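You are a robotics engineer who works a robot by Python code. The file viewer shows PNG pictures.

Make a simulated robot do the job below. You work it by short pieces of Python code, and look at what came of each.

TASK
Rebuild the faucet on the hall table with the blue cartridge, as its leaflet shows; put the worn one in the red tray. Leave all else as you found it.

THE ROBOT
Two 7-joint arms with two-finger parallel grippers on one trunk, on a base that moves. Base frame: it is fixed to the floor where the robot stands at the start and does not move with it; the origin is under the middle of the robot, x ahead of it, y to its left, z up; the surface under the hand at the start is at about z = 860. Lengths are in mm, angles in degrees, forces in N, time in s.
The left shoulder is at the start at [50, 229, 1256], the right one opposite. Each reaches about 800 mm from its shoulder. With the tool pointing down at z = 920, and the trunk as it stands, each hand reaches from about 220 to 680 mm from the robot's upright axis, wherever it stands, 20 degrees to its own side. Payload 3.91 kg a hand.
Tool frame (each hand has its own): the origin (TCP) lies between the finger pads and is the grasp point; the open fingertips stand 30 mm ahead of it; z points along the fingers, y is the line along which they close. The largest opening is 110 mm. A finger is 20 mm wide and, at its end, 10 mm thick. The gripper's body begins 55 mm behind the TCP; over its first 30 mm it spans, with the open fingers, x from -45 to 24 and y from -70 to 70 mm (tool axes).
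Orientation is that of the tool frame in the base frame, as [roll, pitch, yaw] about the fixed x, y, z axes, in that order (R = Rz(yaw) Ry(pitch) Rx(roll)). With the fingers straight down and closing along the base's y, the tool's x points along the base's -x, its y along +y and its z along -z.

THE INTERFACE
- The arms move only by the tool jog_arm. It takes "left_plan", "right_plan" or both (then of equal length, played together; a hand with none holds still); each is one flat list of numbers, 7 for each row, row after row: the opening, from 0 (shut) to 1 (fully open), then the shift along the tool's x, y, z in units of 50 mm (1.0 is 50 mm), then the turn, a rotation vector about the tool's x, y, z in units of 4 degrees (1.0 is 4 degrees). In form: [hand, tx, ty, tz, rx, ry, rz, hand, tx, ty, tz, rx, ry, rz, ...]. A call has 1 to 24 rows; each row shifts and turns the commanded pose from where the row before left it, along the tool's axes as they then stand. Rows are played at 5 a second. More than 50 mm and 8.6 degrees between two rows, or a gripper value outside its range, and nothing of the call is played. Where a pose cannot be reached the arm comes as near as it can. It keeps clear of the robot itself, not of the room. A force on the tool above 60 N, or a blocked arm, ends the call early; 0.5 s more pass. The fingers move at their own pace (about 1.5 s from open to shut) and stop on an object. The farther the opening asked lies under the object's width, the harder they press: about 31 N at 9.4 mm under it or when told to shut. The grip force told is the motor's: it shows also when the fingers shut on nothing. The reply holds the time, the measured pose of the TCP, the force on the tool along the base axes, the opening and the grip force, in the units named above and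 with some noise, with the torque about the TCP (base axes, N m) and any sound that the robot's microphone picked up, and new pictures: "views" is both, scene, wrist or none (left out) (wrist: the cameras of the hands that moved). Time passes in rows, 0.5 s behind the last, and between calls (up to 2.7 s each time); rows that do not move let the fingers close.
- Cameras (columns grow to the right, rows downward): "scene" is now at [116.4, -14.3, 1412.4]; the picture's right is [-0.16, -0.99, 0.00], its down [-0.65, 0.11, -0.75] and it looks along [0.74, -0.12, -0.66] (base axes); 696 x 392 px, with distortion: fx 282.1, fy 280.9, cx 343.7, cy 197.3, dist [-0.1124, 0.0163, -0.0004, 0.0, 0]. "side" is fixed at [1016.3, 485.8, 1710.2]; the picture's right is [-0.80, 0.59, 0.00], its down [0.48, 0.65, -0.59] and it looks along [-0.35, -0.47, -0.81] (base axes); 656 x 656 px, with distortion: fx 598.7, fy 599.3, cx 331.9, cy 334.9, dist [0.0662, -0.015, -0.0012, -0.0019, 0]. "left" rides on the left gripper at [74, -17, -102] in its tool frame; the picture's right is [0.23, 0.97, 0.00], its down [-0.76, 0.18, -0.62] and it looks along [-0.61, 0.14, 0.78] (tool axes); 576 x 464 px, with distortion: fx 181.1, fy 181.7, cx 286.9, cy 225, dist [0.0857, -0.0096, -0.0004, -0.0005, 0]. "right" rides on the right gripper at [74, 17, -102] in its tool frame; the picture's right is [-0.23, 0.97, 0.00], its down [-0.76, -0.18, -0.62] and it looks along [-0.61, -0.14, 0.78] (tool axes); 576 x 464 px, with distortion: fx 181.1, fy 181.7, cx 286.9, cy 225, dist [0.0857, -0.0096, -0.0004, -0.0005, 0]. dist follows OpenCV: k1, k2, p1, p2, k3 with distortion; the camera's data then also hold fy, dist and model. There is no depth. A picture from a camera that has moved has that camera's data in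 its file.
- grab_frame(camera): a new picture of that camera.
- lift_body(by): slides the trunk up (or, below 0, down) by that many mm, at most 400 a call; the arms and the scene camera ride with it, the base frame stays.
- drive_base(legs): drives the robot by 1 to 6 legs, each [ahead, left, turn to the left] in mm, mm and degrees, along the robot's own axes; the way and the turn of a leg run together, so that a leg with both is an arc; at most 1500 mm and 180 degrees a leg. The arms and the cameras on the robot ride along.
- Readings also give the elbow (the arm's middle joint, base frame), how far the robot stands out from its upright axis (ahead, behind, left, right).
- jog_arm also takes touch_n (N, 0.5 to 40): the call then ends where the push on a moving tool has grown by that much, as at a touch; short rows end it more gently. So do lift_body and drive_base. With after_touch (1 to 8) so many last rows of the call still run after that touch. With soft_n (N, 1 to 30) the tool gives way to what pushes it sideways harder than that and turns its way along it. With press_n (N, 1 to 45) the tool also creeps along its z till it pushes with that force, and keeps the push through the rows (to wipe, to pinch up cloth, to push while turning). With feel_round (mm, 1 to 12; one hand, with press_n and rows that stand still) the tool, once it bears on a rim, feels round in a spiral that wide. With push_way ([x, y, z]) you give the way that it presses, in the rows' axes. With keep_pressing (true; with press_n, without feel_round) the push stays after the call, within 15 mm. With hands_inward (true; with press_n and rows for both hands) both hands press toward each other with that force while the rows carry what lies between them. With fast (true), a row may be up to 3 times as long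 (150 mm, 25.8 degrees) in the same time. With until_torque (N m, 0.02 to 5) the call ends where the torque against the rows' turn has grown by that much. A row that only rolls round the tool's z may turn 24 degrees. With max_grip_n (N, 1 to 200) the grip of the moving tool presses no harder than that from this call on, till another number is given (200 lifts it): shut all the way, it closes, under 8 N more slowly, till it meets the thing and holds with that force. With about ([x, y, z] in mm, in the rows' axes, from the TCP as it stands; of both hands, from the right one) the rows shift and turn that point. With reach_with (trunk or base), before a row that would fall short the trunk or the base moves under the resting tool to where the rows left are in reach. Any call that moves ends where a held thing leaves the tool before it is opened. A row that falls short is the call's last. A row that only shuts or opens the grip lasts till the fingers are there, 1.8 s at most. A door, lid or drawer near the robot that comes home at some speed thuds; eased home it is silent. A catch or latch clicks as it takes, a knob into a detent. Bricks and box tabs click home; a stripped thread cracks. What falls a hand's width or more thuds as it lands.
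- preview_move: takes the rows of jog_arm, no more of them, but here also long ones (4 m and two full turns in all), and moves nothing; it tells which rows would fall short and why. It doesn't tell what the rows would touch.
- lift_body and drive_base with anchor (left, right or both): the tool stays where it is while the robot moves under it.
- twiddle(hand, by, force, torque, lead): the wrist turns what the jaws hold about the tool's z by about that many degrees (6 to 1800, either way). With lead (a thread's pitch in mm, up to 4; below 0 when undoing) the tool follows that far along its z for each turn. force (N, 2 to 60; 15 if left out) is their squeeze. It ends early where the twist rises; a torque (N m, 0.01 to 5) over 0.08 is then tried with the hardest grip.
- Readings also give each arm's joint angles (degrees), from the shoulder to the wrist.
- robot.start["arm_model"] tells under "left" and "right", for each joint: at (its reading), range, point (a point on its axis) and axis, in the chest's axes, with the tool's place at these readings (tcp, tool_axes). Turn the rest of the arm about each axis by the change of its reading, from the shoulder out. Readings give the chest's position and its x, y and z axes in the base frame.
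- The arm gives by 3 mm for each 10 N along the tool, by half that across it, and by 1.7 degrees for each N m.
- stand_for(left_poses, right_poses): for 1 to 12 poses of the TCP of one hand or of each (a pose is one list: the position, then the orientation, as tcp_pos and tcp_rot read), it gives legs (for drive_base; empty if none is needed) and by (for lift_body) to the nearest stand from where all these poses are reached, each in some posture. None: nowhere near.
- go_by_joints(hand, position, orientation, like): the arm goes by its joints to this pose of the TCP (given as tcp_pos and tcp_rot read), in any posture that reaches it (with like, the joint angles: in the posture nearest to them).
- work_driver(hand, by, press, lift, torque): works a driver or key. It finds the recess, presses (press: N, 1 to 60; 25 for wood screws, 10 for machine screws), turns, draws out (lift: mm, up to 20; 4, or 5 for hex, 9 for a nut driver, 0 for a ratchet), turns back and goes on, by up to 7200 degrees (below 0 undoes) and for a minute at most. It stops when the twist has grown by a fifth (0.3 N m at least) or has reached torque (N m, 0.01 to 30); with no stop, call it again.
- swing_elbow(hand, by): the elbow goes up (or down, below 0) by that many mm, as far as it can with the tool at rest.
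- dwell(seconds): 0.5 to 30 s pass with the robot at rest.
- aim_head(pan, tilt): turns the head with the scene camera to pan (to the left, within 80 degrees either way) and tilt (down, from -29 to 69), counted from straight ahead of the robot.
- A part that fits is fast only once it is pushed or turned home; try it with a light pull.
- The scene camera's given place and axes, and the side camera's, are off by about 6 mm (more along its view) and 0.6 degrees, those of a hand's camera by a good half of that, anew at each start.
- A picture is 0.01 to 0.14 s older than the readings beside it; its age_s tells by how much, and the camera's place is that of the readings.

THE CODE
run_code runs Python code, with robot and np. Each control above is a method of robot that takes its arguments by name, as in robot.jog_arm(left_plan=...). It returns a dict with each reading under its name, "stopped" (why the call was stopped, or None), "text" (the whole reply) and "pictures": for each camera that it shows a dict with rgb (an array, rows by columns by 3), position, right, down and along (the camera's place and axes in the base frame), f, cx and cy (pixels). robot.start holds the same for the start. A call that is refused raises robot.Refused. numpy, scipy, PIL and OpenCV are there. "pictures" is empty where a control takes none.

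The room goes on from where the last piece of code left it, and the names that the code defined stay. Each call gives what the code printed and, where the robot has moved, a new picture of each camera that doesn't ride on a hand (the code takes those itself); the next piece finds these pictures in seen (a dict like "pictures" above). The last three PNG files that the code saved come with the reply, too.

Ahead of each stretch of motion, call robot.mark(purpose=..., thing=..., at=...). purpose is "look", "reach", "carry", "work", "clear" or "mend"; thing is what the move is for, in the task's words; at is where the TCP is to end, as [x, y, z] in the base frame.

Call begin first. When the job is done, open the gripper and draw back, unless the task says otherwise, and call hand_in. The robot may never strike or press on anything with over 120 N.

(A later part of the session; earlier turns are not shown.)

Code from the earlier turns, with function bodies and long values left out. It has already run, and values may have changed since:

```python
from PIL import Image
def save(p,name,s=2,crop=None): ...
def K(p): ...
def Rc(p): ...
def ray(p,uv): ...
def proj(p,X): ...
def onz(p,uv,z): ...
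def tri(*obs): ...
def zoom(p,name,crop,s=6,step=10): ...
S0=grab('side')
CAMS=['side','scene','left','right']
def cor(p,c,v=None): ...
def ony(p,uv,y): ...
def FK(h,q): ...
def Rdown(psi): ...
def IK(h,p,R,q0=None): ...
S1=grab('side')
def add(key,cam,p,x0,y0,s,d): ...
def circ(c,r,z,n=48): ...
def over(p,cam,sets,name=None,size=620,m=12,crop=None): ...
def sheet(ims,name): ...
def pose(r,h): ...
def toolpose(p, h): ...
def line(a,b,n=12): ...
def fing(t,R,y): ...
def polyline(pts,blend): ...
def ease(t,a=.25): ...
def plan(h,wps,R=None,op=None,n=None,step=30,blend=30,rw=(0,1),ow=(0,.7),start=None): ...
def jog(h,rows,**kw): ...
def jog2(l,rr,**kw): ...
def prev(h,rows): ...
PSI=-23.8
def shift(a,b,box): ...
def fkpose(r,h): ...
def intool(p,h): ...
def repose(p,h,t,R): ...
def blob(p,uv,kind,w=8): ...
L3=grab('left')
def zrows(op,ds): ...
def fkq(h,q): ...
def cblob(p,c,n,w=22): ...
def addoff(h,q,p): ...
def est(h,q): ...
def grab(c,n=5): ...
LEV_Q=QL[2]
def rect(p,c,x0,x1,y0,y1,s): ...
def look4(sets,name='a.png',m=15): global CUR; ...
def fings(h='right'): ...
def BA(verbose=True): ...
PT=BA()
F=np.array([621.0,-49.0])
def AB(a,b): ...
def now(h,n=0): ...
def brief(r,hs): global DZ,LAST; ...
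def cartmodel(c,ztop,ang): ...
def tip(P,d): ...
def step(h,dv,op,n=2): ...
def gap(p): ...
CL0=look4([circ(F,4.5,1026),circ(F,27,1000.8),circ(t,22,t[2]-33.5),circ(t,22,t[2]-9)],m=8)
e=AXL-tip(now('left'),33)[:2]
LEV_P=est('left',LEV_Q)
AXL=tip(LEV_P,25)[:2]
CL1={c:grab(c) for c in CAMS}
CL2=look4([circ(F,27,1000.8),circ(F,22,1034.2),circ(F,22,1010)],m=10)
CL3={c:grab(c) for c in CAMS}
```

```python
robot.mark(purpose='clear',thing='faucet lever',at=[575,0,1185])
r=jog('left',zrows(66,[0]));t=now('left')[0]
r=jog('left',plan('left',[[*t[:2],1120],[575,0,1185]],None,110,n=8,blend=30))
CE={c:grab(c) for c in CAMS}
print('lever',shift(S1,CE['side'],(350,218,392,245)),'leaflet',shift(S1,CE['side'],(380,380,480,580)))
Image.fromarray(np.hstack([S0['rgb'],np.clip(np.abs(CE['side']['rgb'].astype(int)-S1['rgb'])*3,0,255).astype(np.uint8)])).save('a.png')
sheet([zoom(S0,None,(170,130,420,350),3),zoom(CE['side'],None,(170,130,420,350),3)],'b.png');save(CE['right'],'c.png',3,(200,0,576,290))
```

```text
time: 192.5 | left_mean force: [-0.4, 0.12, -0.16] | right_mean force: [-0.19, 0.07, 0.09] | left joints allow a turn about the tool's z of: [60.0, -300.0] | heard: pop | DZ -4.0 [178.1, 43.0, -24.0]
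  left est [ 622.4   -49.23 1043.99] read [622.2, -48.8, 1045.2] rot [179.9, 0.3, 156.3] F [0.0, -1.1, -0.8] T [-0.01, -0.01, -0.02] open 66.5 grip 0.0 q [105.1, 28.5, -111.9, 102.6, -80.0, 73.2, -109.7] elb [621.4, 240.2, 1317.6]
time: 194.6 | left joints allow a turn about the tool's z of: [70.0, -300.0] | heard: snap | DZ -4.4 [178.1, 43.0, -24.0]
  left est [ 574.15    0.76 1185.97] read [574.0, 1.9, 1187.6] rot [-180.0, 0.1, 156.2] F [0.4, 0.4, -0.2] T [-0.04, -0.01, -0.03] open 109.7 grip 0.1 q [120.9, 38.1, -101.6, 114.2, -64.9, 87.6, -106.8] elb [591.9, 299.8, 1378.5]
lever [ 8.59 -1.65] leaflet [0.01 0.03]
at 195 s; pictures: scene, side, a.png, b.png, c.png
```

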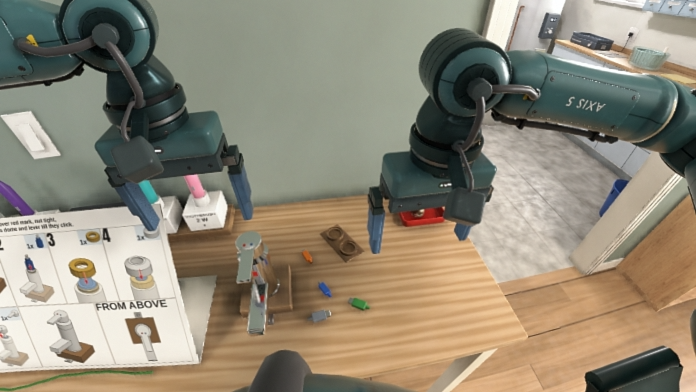

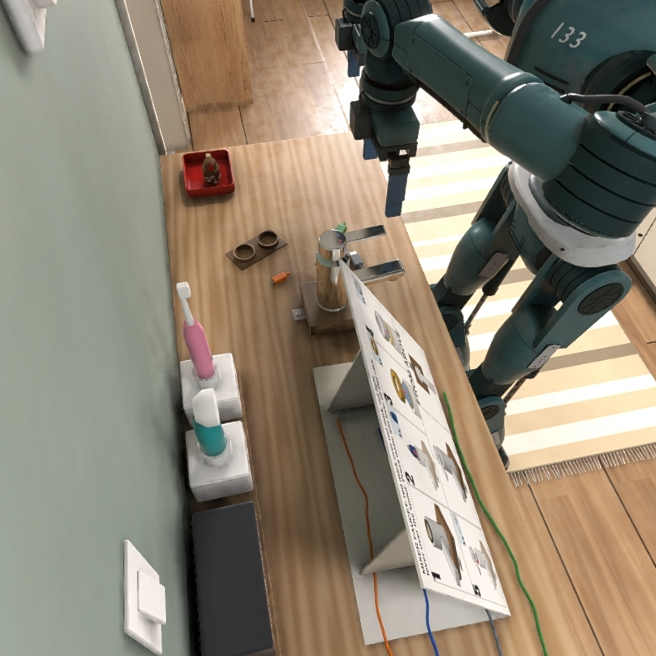

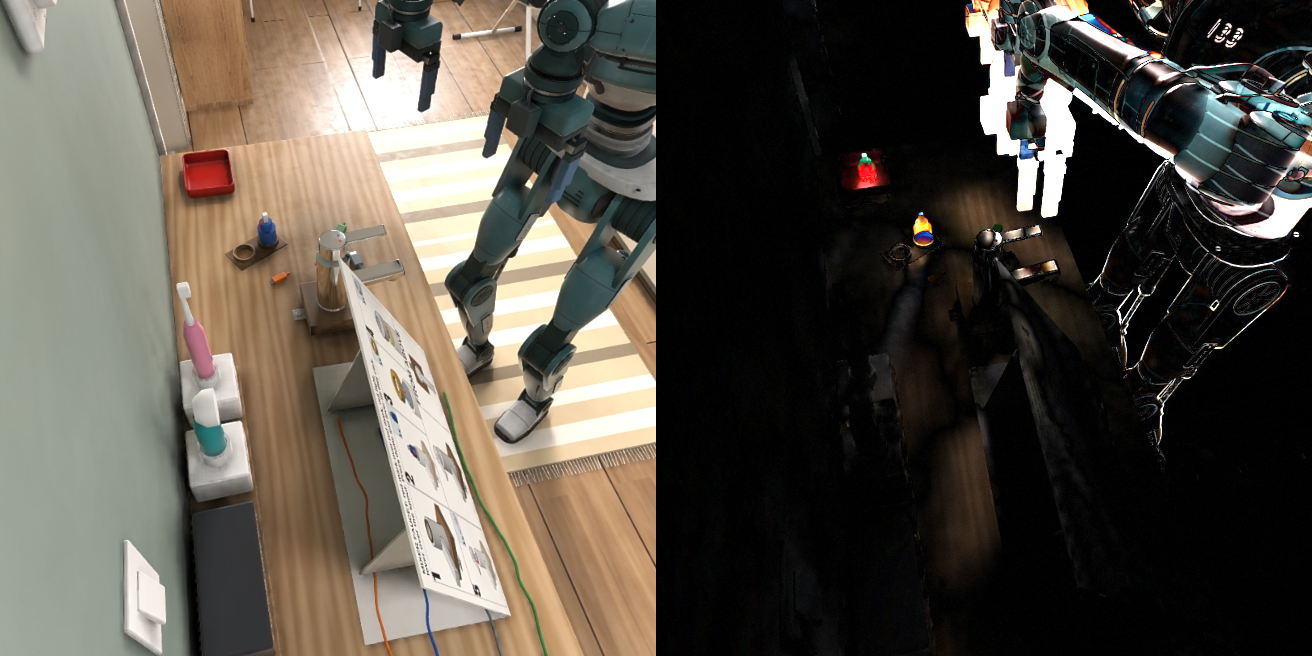

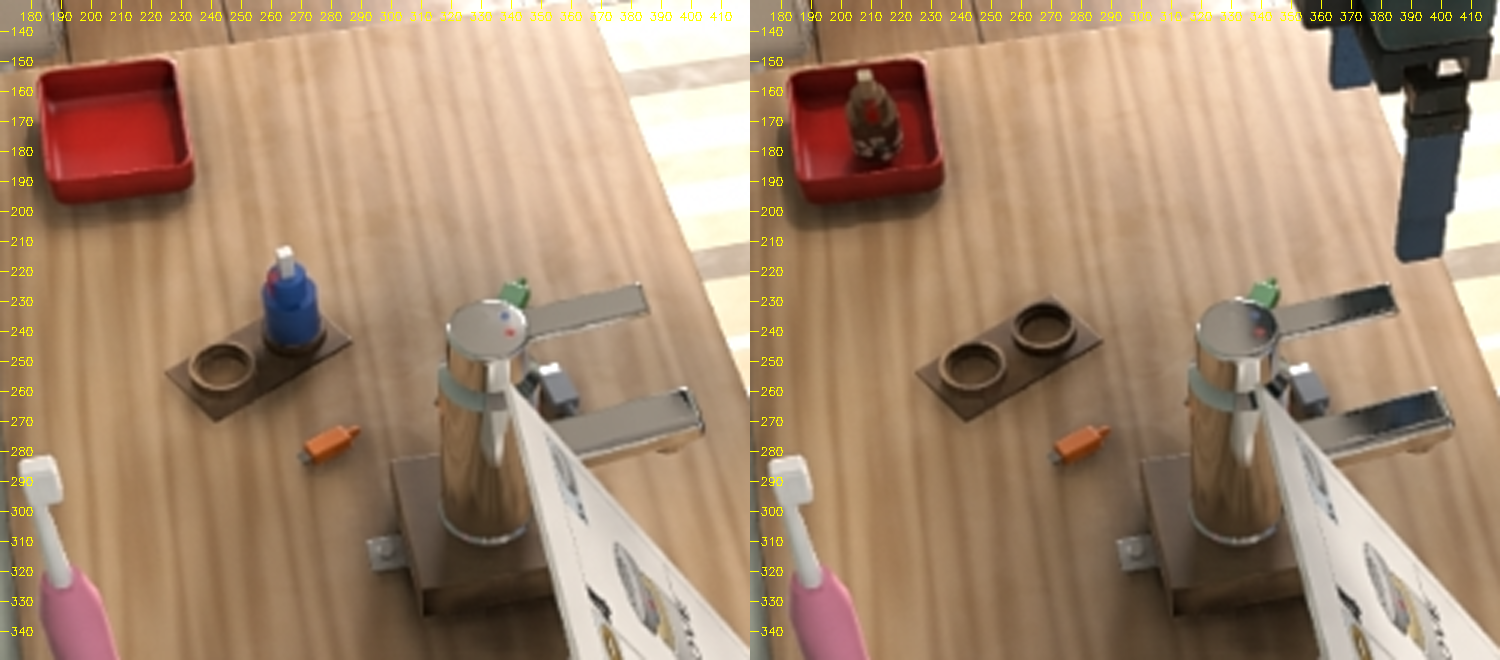

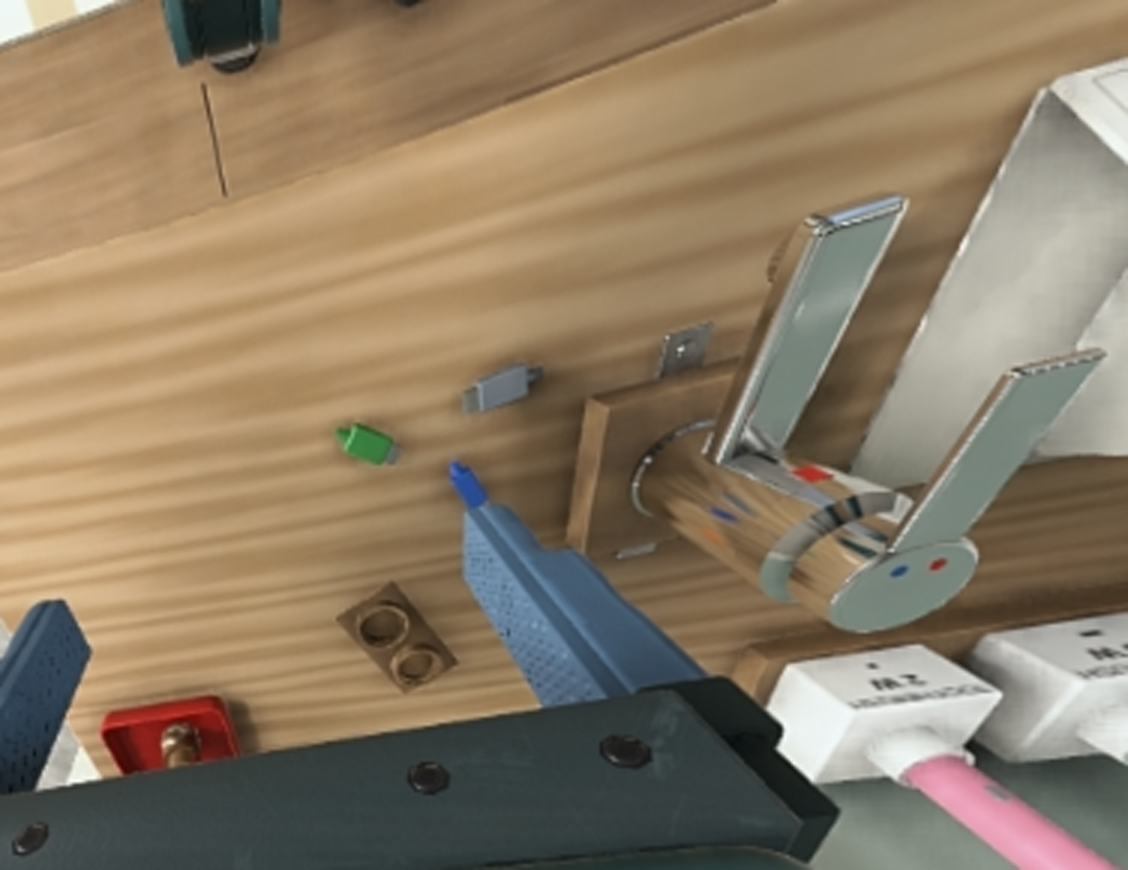

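```python
for n,p in(('snapped',CL2),('pulled',CL3),('now',CE)):
    a=np.array(blob(p['right'],(512,188),'r',6));b=np.array(blob(p['right'],(470,158),'r',9));print(n,a,b,a-b)
q=cor(CE['right'],'right');print('px per mm up',proj(q,PT['red']+[0,0,1])-proj(q,PT['red']))
cs=(312,216,392,276)
sheet([zoom(S0,None,cs,8),zoom(CE['side'],None,cs,8),zoom(S1,None,cs,8),zoom({'rgb':np.clip(128+(CE['side']['rgb'].astype(int)-S1['rgb'])*2,0,255).astype(np.uint8)},None,cs,8)],'a.png')
```

```text
snapped [512.57 188.  ] [469.93 157.58] [42.64 30.42]
pulled [512.78 187.88] [470.09 157.53] [42.69 30.35]
now [511.93 187.9 ] [469.92 157.53] [42.01 30.37]
px per mm up [[0.86 0.39]]
at 195 s; pictures: a.png
```

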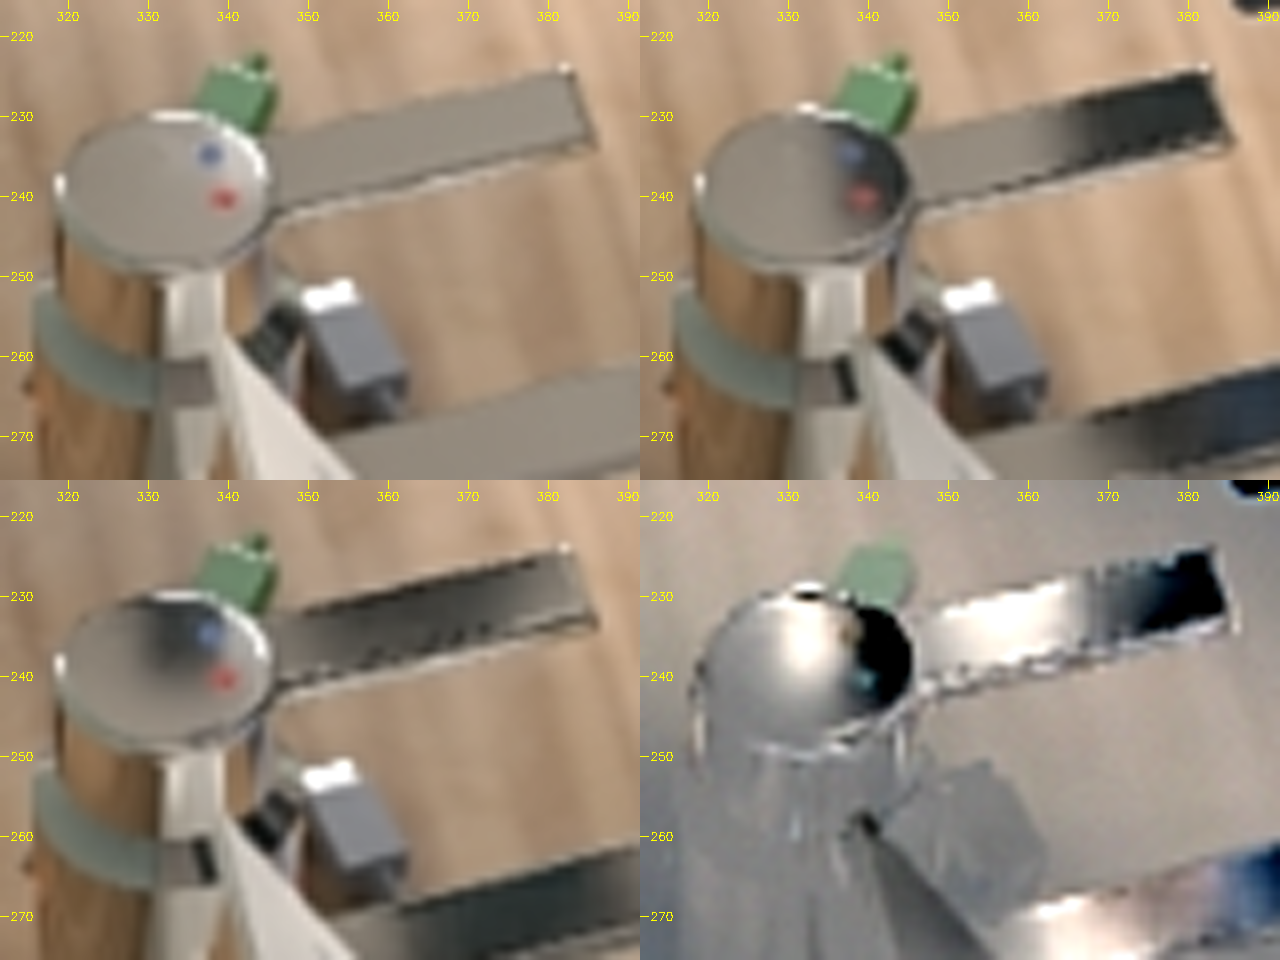

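```python
G=np.array([622.2,-49.4,1043.3])
robot.mark(purpose='mend',thing='faucet lever',at=G.tolist())
r=jog('left',plan('left',[[*G[:2],1115],[*G[:2],1050]],Rdown(PSI),60,n=8,blend=30))
e=G-now('left')[0];print(e)
r=jog('left',step('left',[e[0]*.6,e[1]*.6,e[2]],51,2))
CM0=grab('left');print(shift(L3,CM0,(272,194,304,212)))
```

```text
time: 196.6 | left joints allow a turn about the tool's z of: [60.0, -300.0] | DZ -4.1 [178.1, 43.0, -24.0]
  left est [ 624.6   -49.58 1048.92] read [625.4, -48.6, 1049.4] rot [-180.0, -0.1, 156.1] F [-0.2, 0.4, -0.5] T [0.01, 0.0, 0.0] open 59.3 grip 0.2 q [105.5, 28.5, -111.6, 101.9, -79.0, 73.8, -110.6] elb [623.7, 241.4, 1319.3]
[-2.4   0.18 -5.62]
time: 197.5 | left joints allow a turn about the tool's z of: [60.0, -300.0] | DZ -4.1 [178.1, 43.0, -24.0]
  left est [ 621.95  -48.94 1043.88] read [622.3, -48.8, 1043.6] rot [-180.0, -0.1, 156.1] F [-0.7, 0.8, -0.2] T [0.03, -0.01, 0.03] open 51.4 grip 0.1 q [105.0, 28.5, -111.8, 102.4, -79.6, 73.4, -110.0] elb [622.6, 241.8, 1318.6]
[-0.01 -0.28]
at 197 s; pictures: scene, side
```

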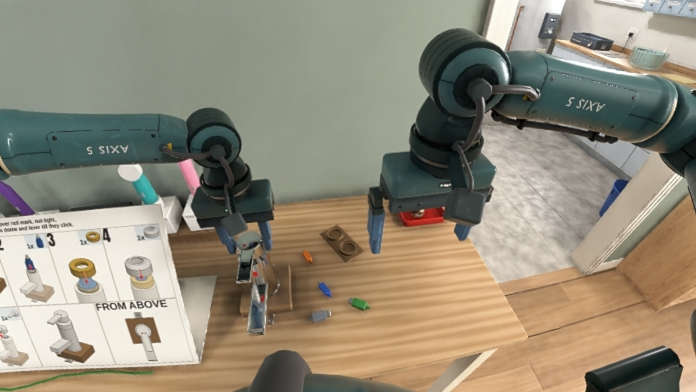

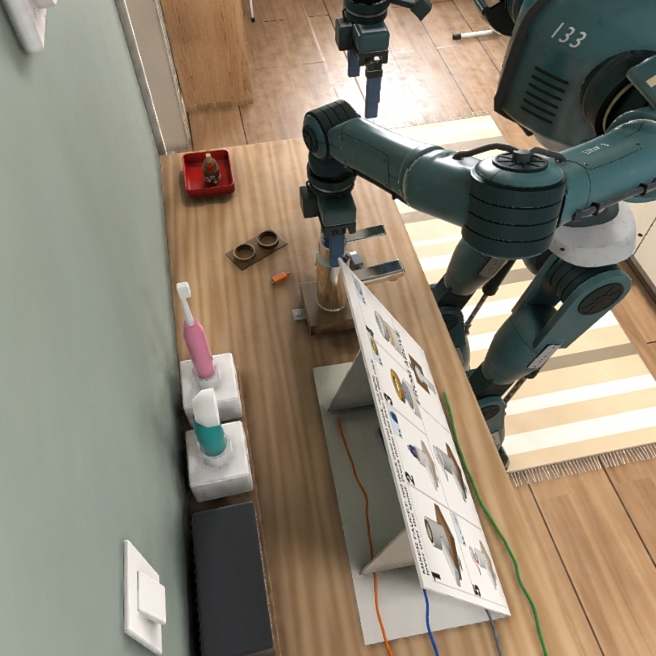

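```python
robot.mark(purpose='mend',thing='faucet lever',at=G.tolist())
r=jog('left',zrows(0,[0]))
r=jog('left',zrows(0,[0]*6),press_n=25)
p=grab('right');print(np.array(blob(p,(512,188),'r',6))-np.array(blob(p,(470,158),'r',9)),shift(L3,grab('left'),(272,194,304,212)))
```

```text
time: 198.4 | left_mean force: [-0.54, -1.32, -0.26] | right_mean force: [-0.03, 0.11, -0.04] | left joints allow a turn about the tool's z of: [60.0, -300.0] | DZ -4.1 [178.1, 43.0, -24.0]
  left est [ 622.07  -48.87 1043.8 ] read [622.2, -49.2, 1043.6] rot [-179.9, -0.1, 156.1] F [-0.8, -2.4, 0.7] T [0.0, -0.01, 0.01] open 44.1 grip 30.8 q [105.0, 28.6, -111.8, 102.5, -79.7, 73.3, -110.1] elb [622.6, 241.8, 1318.6]
time: 199.8 | left_mean force: [-1.35, 1.31, 19.32] | right_mean force: [0.19, 0.05, 0.13] | left joints allow a turn about the tool's z of: [60.0, -290.0] | DZ -3.8 [178.1, 43.0, -24.0]
  left est [ 623.19  -50.22 1042.79] read [622.2, -49.2, 1043.1] rot [-179.9, 0.3, 156.2] F [-1.0, 3.3, 23.1] T [0.1, 0.0, 0.0] open 44.1 grip 31.1 q [104.7, 28.5, -111.7, 102.3, -80.2, 73.1, -110.0] elb [625.3, 241.4, 1314.2]
[41.58 30.4 ] [0.22 0.12]
at 200 s; pictures: scene, side
```

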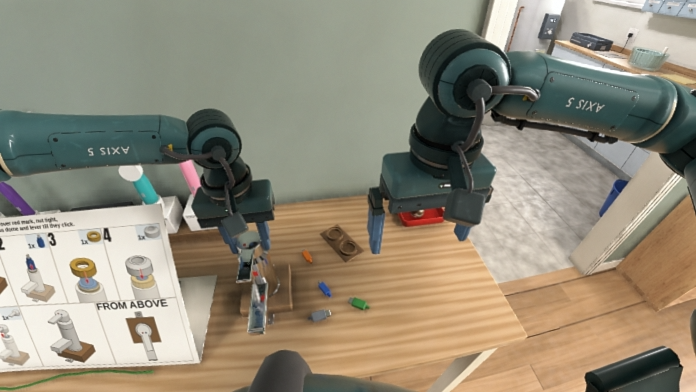

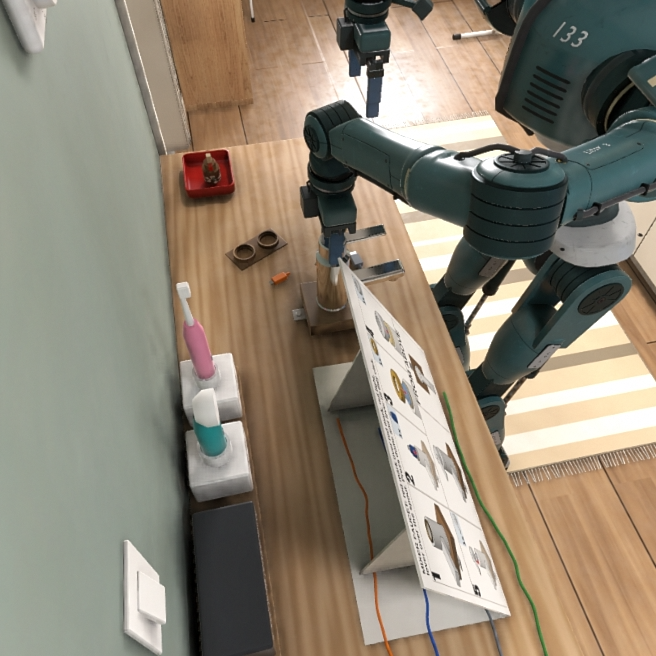

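```python
r=robot.dwell(seconds=.5);brief(r,['left']);fz=r['left_mean force'][2]
if fz>6:
    r=jog('left',zrows(0,[-(fz-3)*.28/2]*2+[0,0,0]))
```

```text
time: 200.3 | left_mean force: [-1.71, 2.58, 23.69] | right_mean force: [0.73, 0.16, -0.14] | DZ -3.9 [178.1, 43.0, -24.0]
  left est [ 623.49  -49.77 1042.81] read [622.2, -49.2, 1043.1] rot [-179.9, 0.3, 156.2] F [-1.8, 3.1, 24.3] T [0.09, 0.05, -0.05] open 44.1 grip 30.8 q [104.7, 28.6, -111.7, 102.3, -80.2, 73.1, -110.0] elb [625.3, 241.4, 1314.2]
time: 201.4 | left_mean force: [0.72, 1.03, 11.73] | right_mean force: [-0.05, -0.15, -0.14] | left joints allow a turn about the tool's z of: [60.0, -290.0] | DZ -4.0 [178.1, 43.0, -24.0]
  left est [ 622.16  -49.86 1043.57] read [622.2, -49.2, 1043.1] rot [-179.9, 0.2, 156.2] F [0.2, 1.1, 11.6] T [0.01, 0.02, -0.05] open 44.1 grip 30.4 q [104.7, 28.6, -111.5, 102.5, -80.2, 73.3, -109.8] elb [622.2, 241.7, 1317.4]
at 201 s; pictures: scene, side
```

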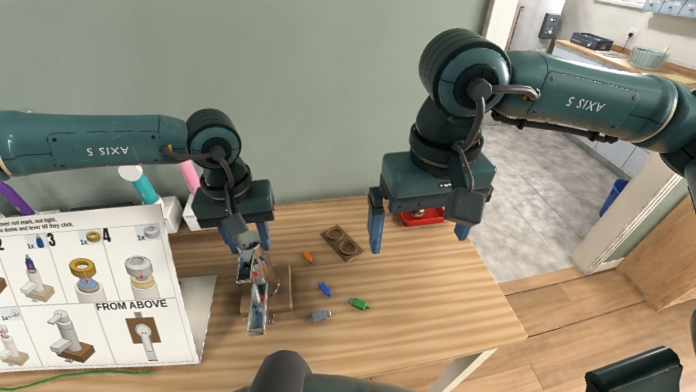

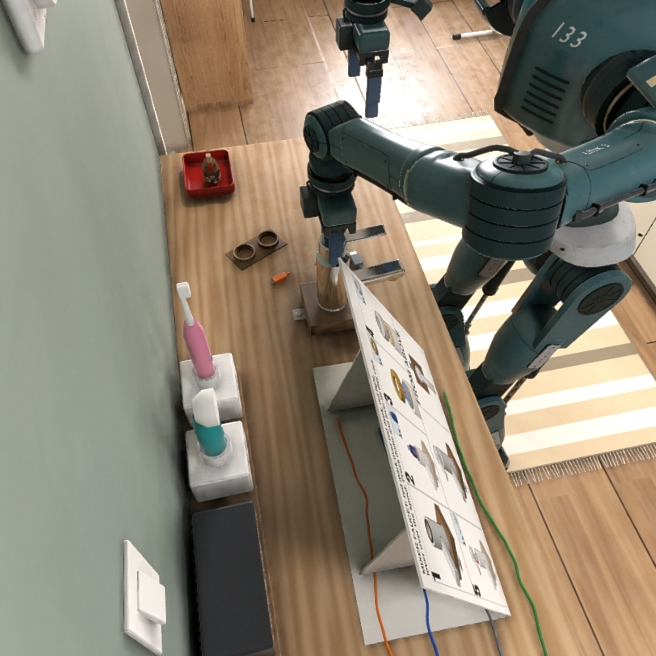

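```python
fz=11.7
for i in range(4):
    d=min(3.8,(fz+3.0)*.3)
    r=jog('left',zrows(0,[-d,0,0,0]));fz=r['left_mean force'][2]
    if fz<-2.2 or 'heard' in r['text']: break
p=grab('right');print(np.array(blob(p,(512,188),'r',6))-np.array(blob(p,(470,158),'r',9)))
if fz<-2.2 and 'heard' not in r['text']: r=jog('left',zrows(0,[1.8,0,0]))
```

```text
time: 202.3 | left_mean force: [-0.82, 0.49, 3.18] | right_mean force: [-0.14, 0.06, -0.24] | left joints allow a turn about the tool's z of: [60.0, -300.0] | DZ -4.1 [178.1, 43.0, -24.0]
  left est [ 621.99  -49.36 1043.44] read [622.2, -49.2, 1043.1] rot [-179.9, 0.2, 156.2] F [-1.9, 1.0, 3.6] T [-0.08, -0.07, -0.02] open 44.1 grip 31.0 q [104.7, 28.7, -111.5, 102.6, -80.2, 73.3, -109.8] elb [622.7, 238.2, 1315.8]
time: 203.2 | left_mean force: [1.56, -0.72, 2.02] | right_mean force: [0.58, -0.03, 0.07] | left joints allow a turn about the tool's z of: [60.0, -300.0] | DZ -4.1 [178.2, 43.0, -24.0]
  left est [ 621.43  -49.3  1043.36] read [622.2, -49.2, 1043.1] rot [-179.8, 0.2, 156.2] F [1.2, -2.0, 1.7] T [-0.12, -0.12, -0.03] open 44.1 grip 30.9 q [104.7, 28.7, -111.5, 102.7, -80.2, 73.3, -109.7] elb [622.7, 238.2, 1315.8]
time: 204.1 | left_mean force: [1.05, -3.69, -0.16] | right_mean force: [0.08, 0.19, -0.42] | left joints allow a turn about the tool's z of: [60.0, -300.0] | DZ -4.2 [178.1, 43.0, -24.0]
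  left est [ 621.59  -48.94 1043.85] read [622.2, -49.2, 1043.1] rot [-179.8, 0.2, 156.2] F [1.9, -4.2, -0.3] T [-0.08, -0.13, 0.0] open 44.1 grip 31.7 q [104.8, 28.8, -111.5, 102.8, -80.2, 73.3, -109.8] elb [622.7, 238.2, 1315.8]
time: 205.0 | left_mean force: [1.42, -3.76, 0.06] | right_mean force: [-0.03, 0.11, -0.08] | left joints allow a turn about the tool's z of: [60.0, -300.0] | DZ -4.2 [178.1, 43.0, -24.0]
  left est [ 621.6   -48.95 1043.8 ] read [622.2, -49.2, 1043.1] rot [-179.7, 0.2, 156.1] F [1.2, -4.1, 0.0] T [-0.13, -0.17, 0.02] open 44.1 grip 30.8 q [104.8, 28.8, -111.5, 102.8, -80.2, 73.3, -109.7] elb [622.7, 238.2, 1315.8]
[42.08 30.32]
at 205 s; pictures: scene, side
```

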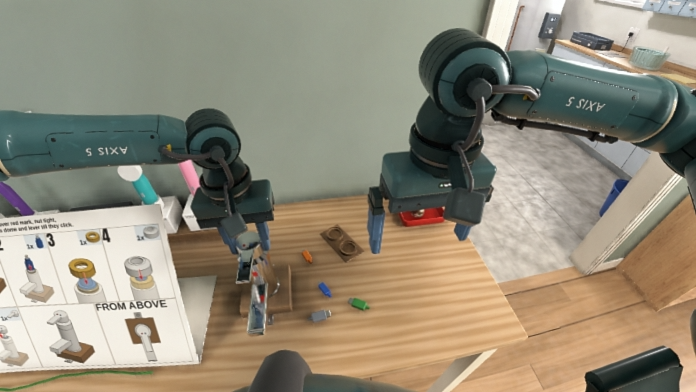

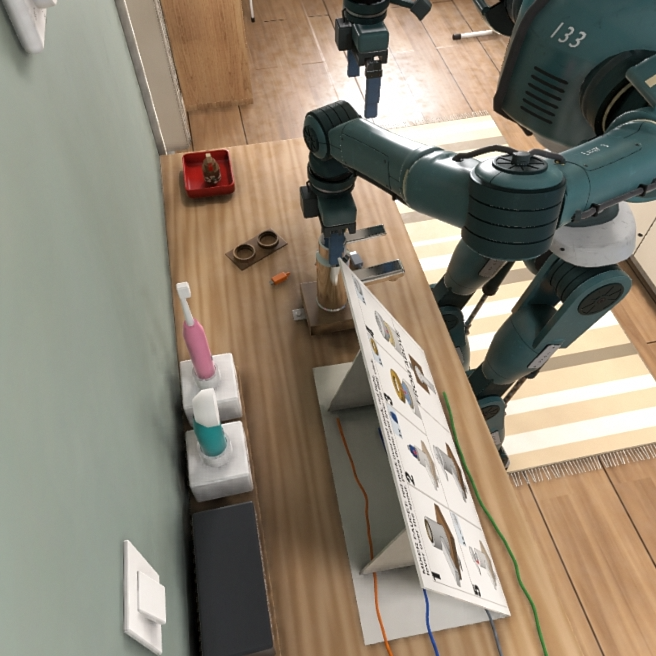

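```python
for d in(1.5,1.0):
    r=jog('left',zrows(0,[-d,0,0,0]));fz=r['left_mean force'][2]
    if fz<-2.2 or 'heard' in r['text']: break
p=grab('right');print(np.array(blob(p,(512,188),'r',6))-np.array(blob(p,(470,158),'r',9)))
if fz<-2.2 and 'heard' not in r['text']: r=jog('left',zrows(0,[2.5,0,0]))
```

```text
time: 205.9 | left_mean force: [1.52, -4.98, -4.06] | right_mean force: [-0.32, -0.18, 0.0] | left joints allow a turn about the tool's z of: [60.0, -300.0] | DZ -4.3 [178.1, 43.0, -24.0]
  left est [ 621.6   -48.97 1043.66] read [622.2, -49.2, 1043.1] rot [-179.7, 0.2, 156.1] F [1.1, -5.1, -3.7] T [-0.14, -0.16, 0.01] open 44.1 grip 30.6 q [104.8, 28.8, -111.5, 102.8, -80.2, 73.3, -109.7] elb [623.1, 244.6, 1314.1]
[42.37 30.16]
time: 206.6 | left_mean force: [1.44, -3.75, 0.37] | right_mean force: [-0.31, -0.16, 0.28] | left joints allow a turn about the tool's z of: [60.0, -300.0] | DZ -4.1 [178.1, 43.0, -24.0]
  left est [ 621.8   -49.37 1043.75] read [622.2, -49.2, 1043.1] rot [-179.7, 0.2, 156.1] F [1.6, -2.4, -0.2] T [-0.09, -0.09, -0.02] open 44.1 grip 30.9 q [104.7, 28.8, -111.4, 102.7, -80.2, 73.3, -109.8] elb [622.4, 242.0, 1314.3]
at 207 s; pictures: scene, side
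```

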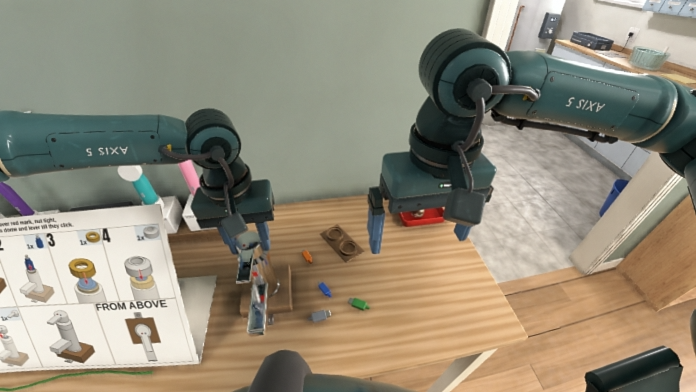

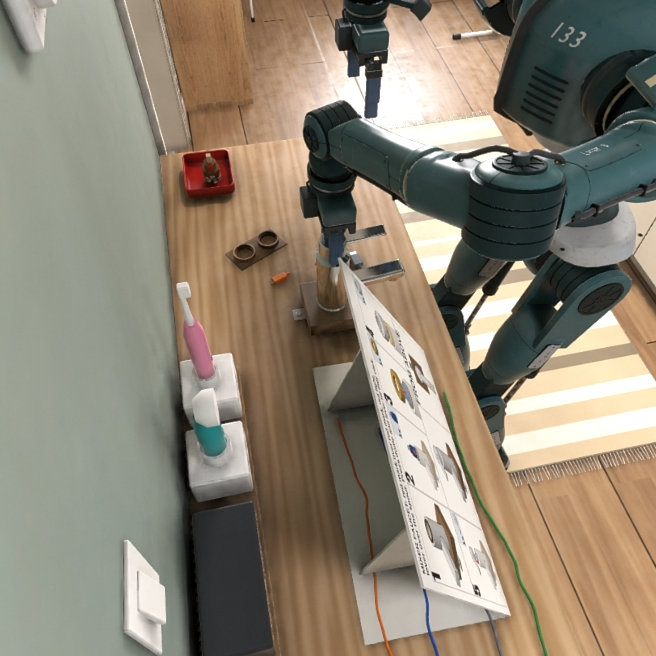

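```python
robot.mark(purpose='clear',thing='faucet lever',at=[575,0,1185])
r=jog('left',step('left',[.2,-.4,-1],0,1)+zrows(66,[0]));t=now('left')[0]
if 'heard' not in r['text']:
    r=jog('left',plan('left',[[*t[:2],1120],[575,0,1185]],None,110,n=8,blend=30))
    CE={c:grab(c) for c in CAMS};p=CE['right'];print(np.array(blob(p,(512,188),'r',6))-np.array(blob(p,(470,158),'r',9)))
    sheet([zoom(S0,None,(170,130,420,350),3),zoom(CE['side'],None,(170,130,420,350),3)],'b.png');save(CE['left'],'c.png',2);sheet([zoom(S0,None,cs,8),zoom(CE['side'],None,cs,8)],'a.png')
```

```text
time: 207.3 | left joints allow a turn about the tool's z of: [60.0, -300.0] | DZ -4.1 [178.1, 43.1, -24.0]
  left est [ 620.6   -48.99 1041.9 ] read [621.4, -49.2, 1042.7] rot [-179.9, -0.4, 156.2] F [-0.8, 0.1, 0.4] T [-0.02, 0.0, 0.02] open 66.2 grip 0.0 q [104.4, 28.6, -111.4, 102.4, -79.8, 73.6, -110.1] elb [621.0, 239.2, 1315.0]
time: 209.3 | left joints allow a turn about the tool's z of: [70.0, -300.0] | DZ -4.7 [178.1, 43.0, -24.0]
  left est [ 575.26    0.27 1187.03] read [575.8, 0.3, 1186.8] rot [179.9, 0.0, 156.4] F [-0.3, -0.5, -0.1] T [0.01, 0.0, 0.05] open 110.3 grip 0.0 q [120.8, 37.9, -101.3, 113.8, -64.9, 88.1, -106.8] elb [592.7, 303.3, 1377.7]
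[41.87 30.28]
at 209 s; pictures: scene, side, b.png, c.png, a.png
```

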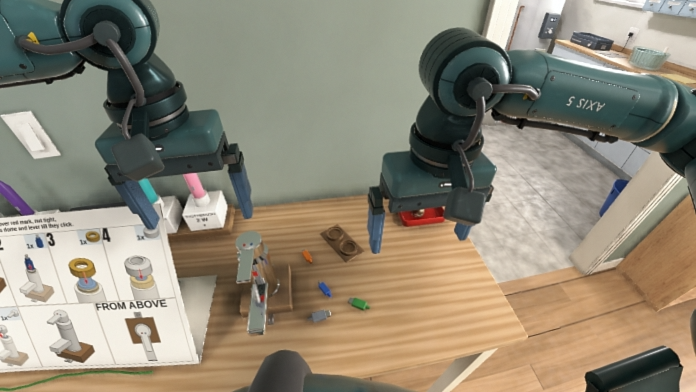

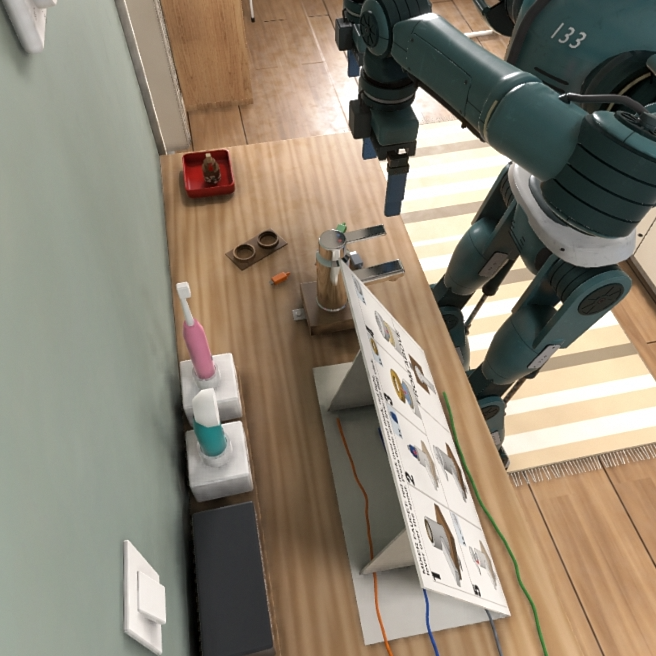

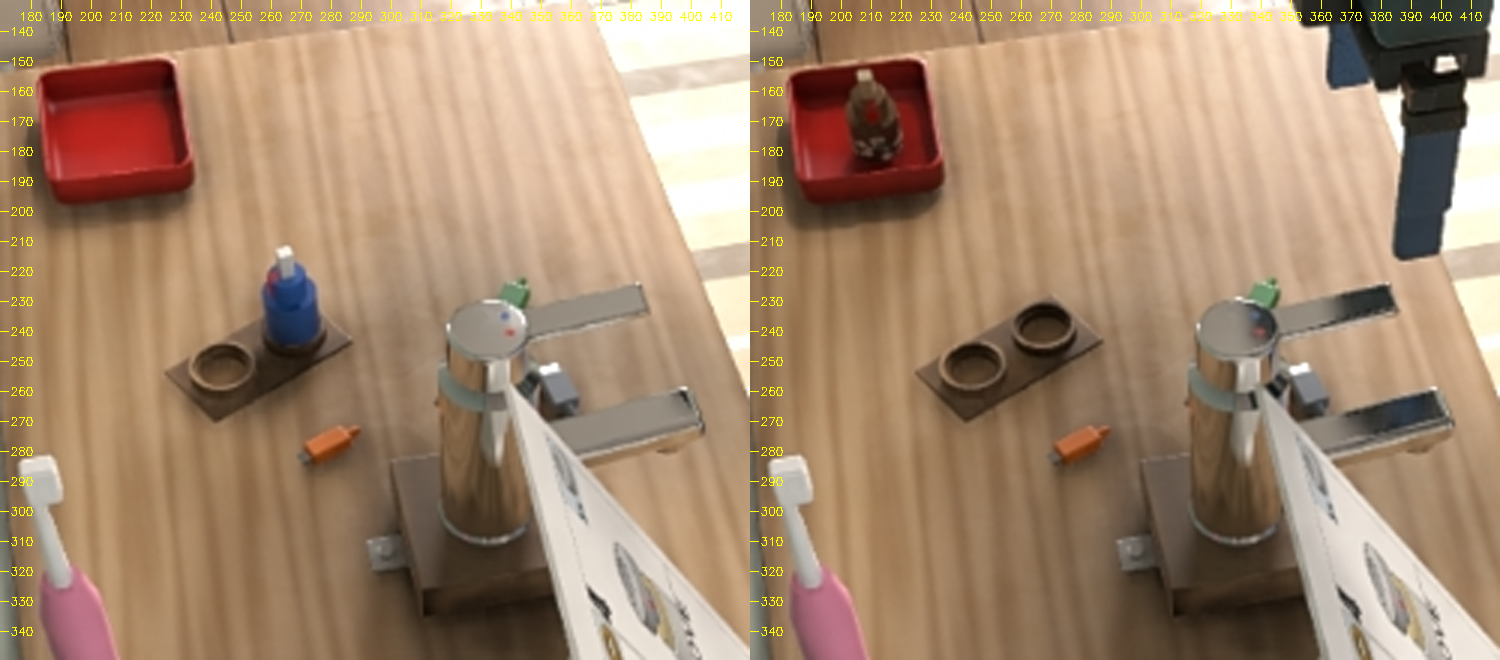

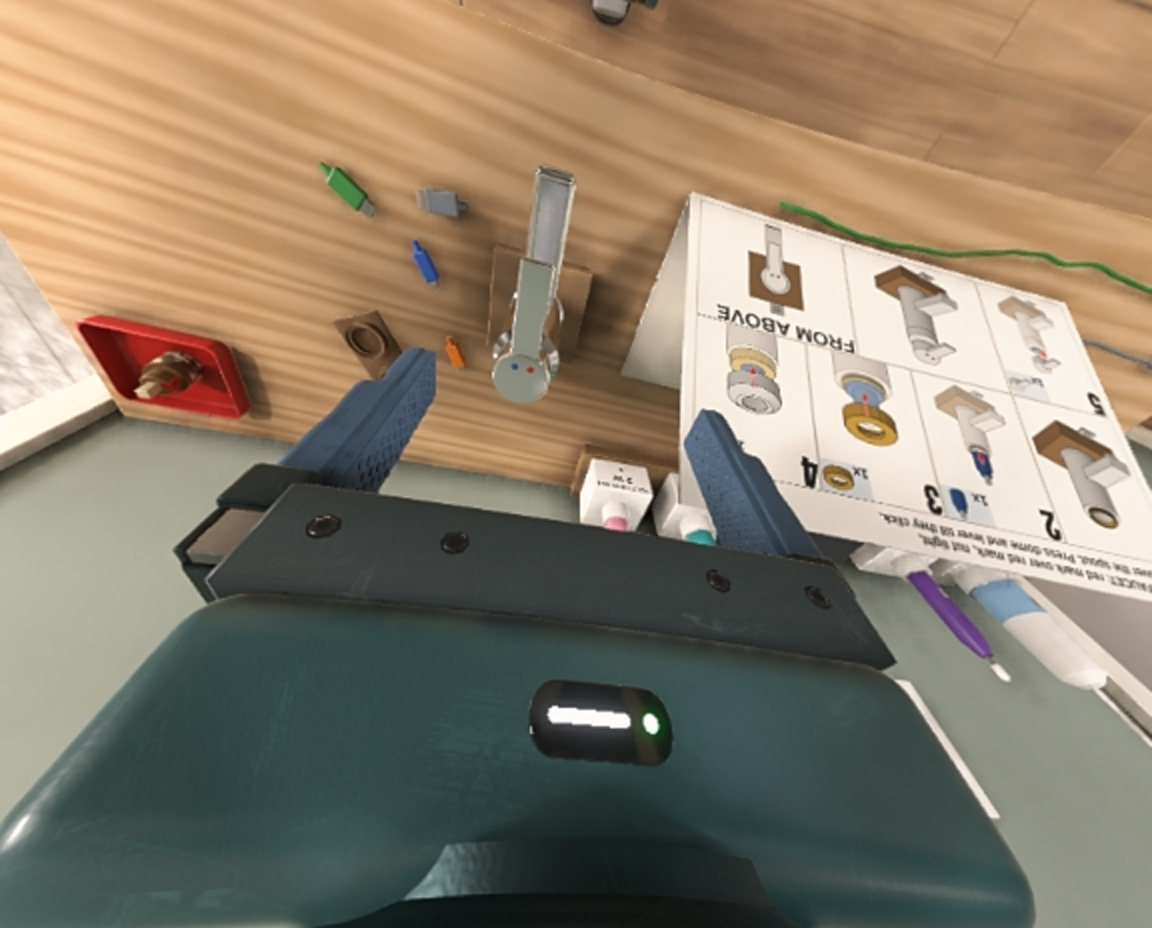

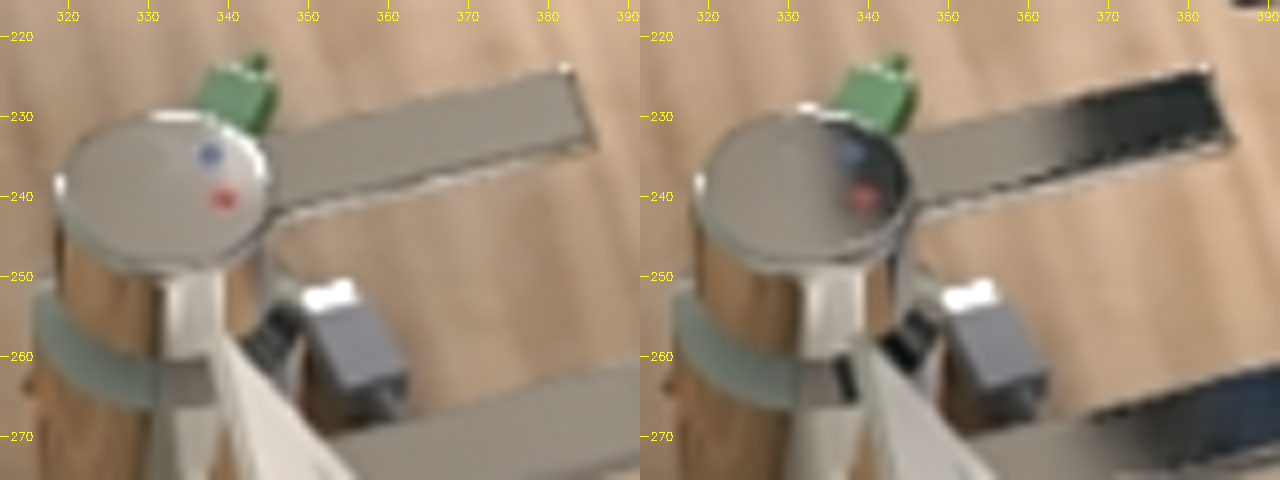

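Request:
hand_in()

```text
Handed in.
```

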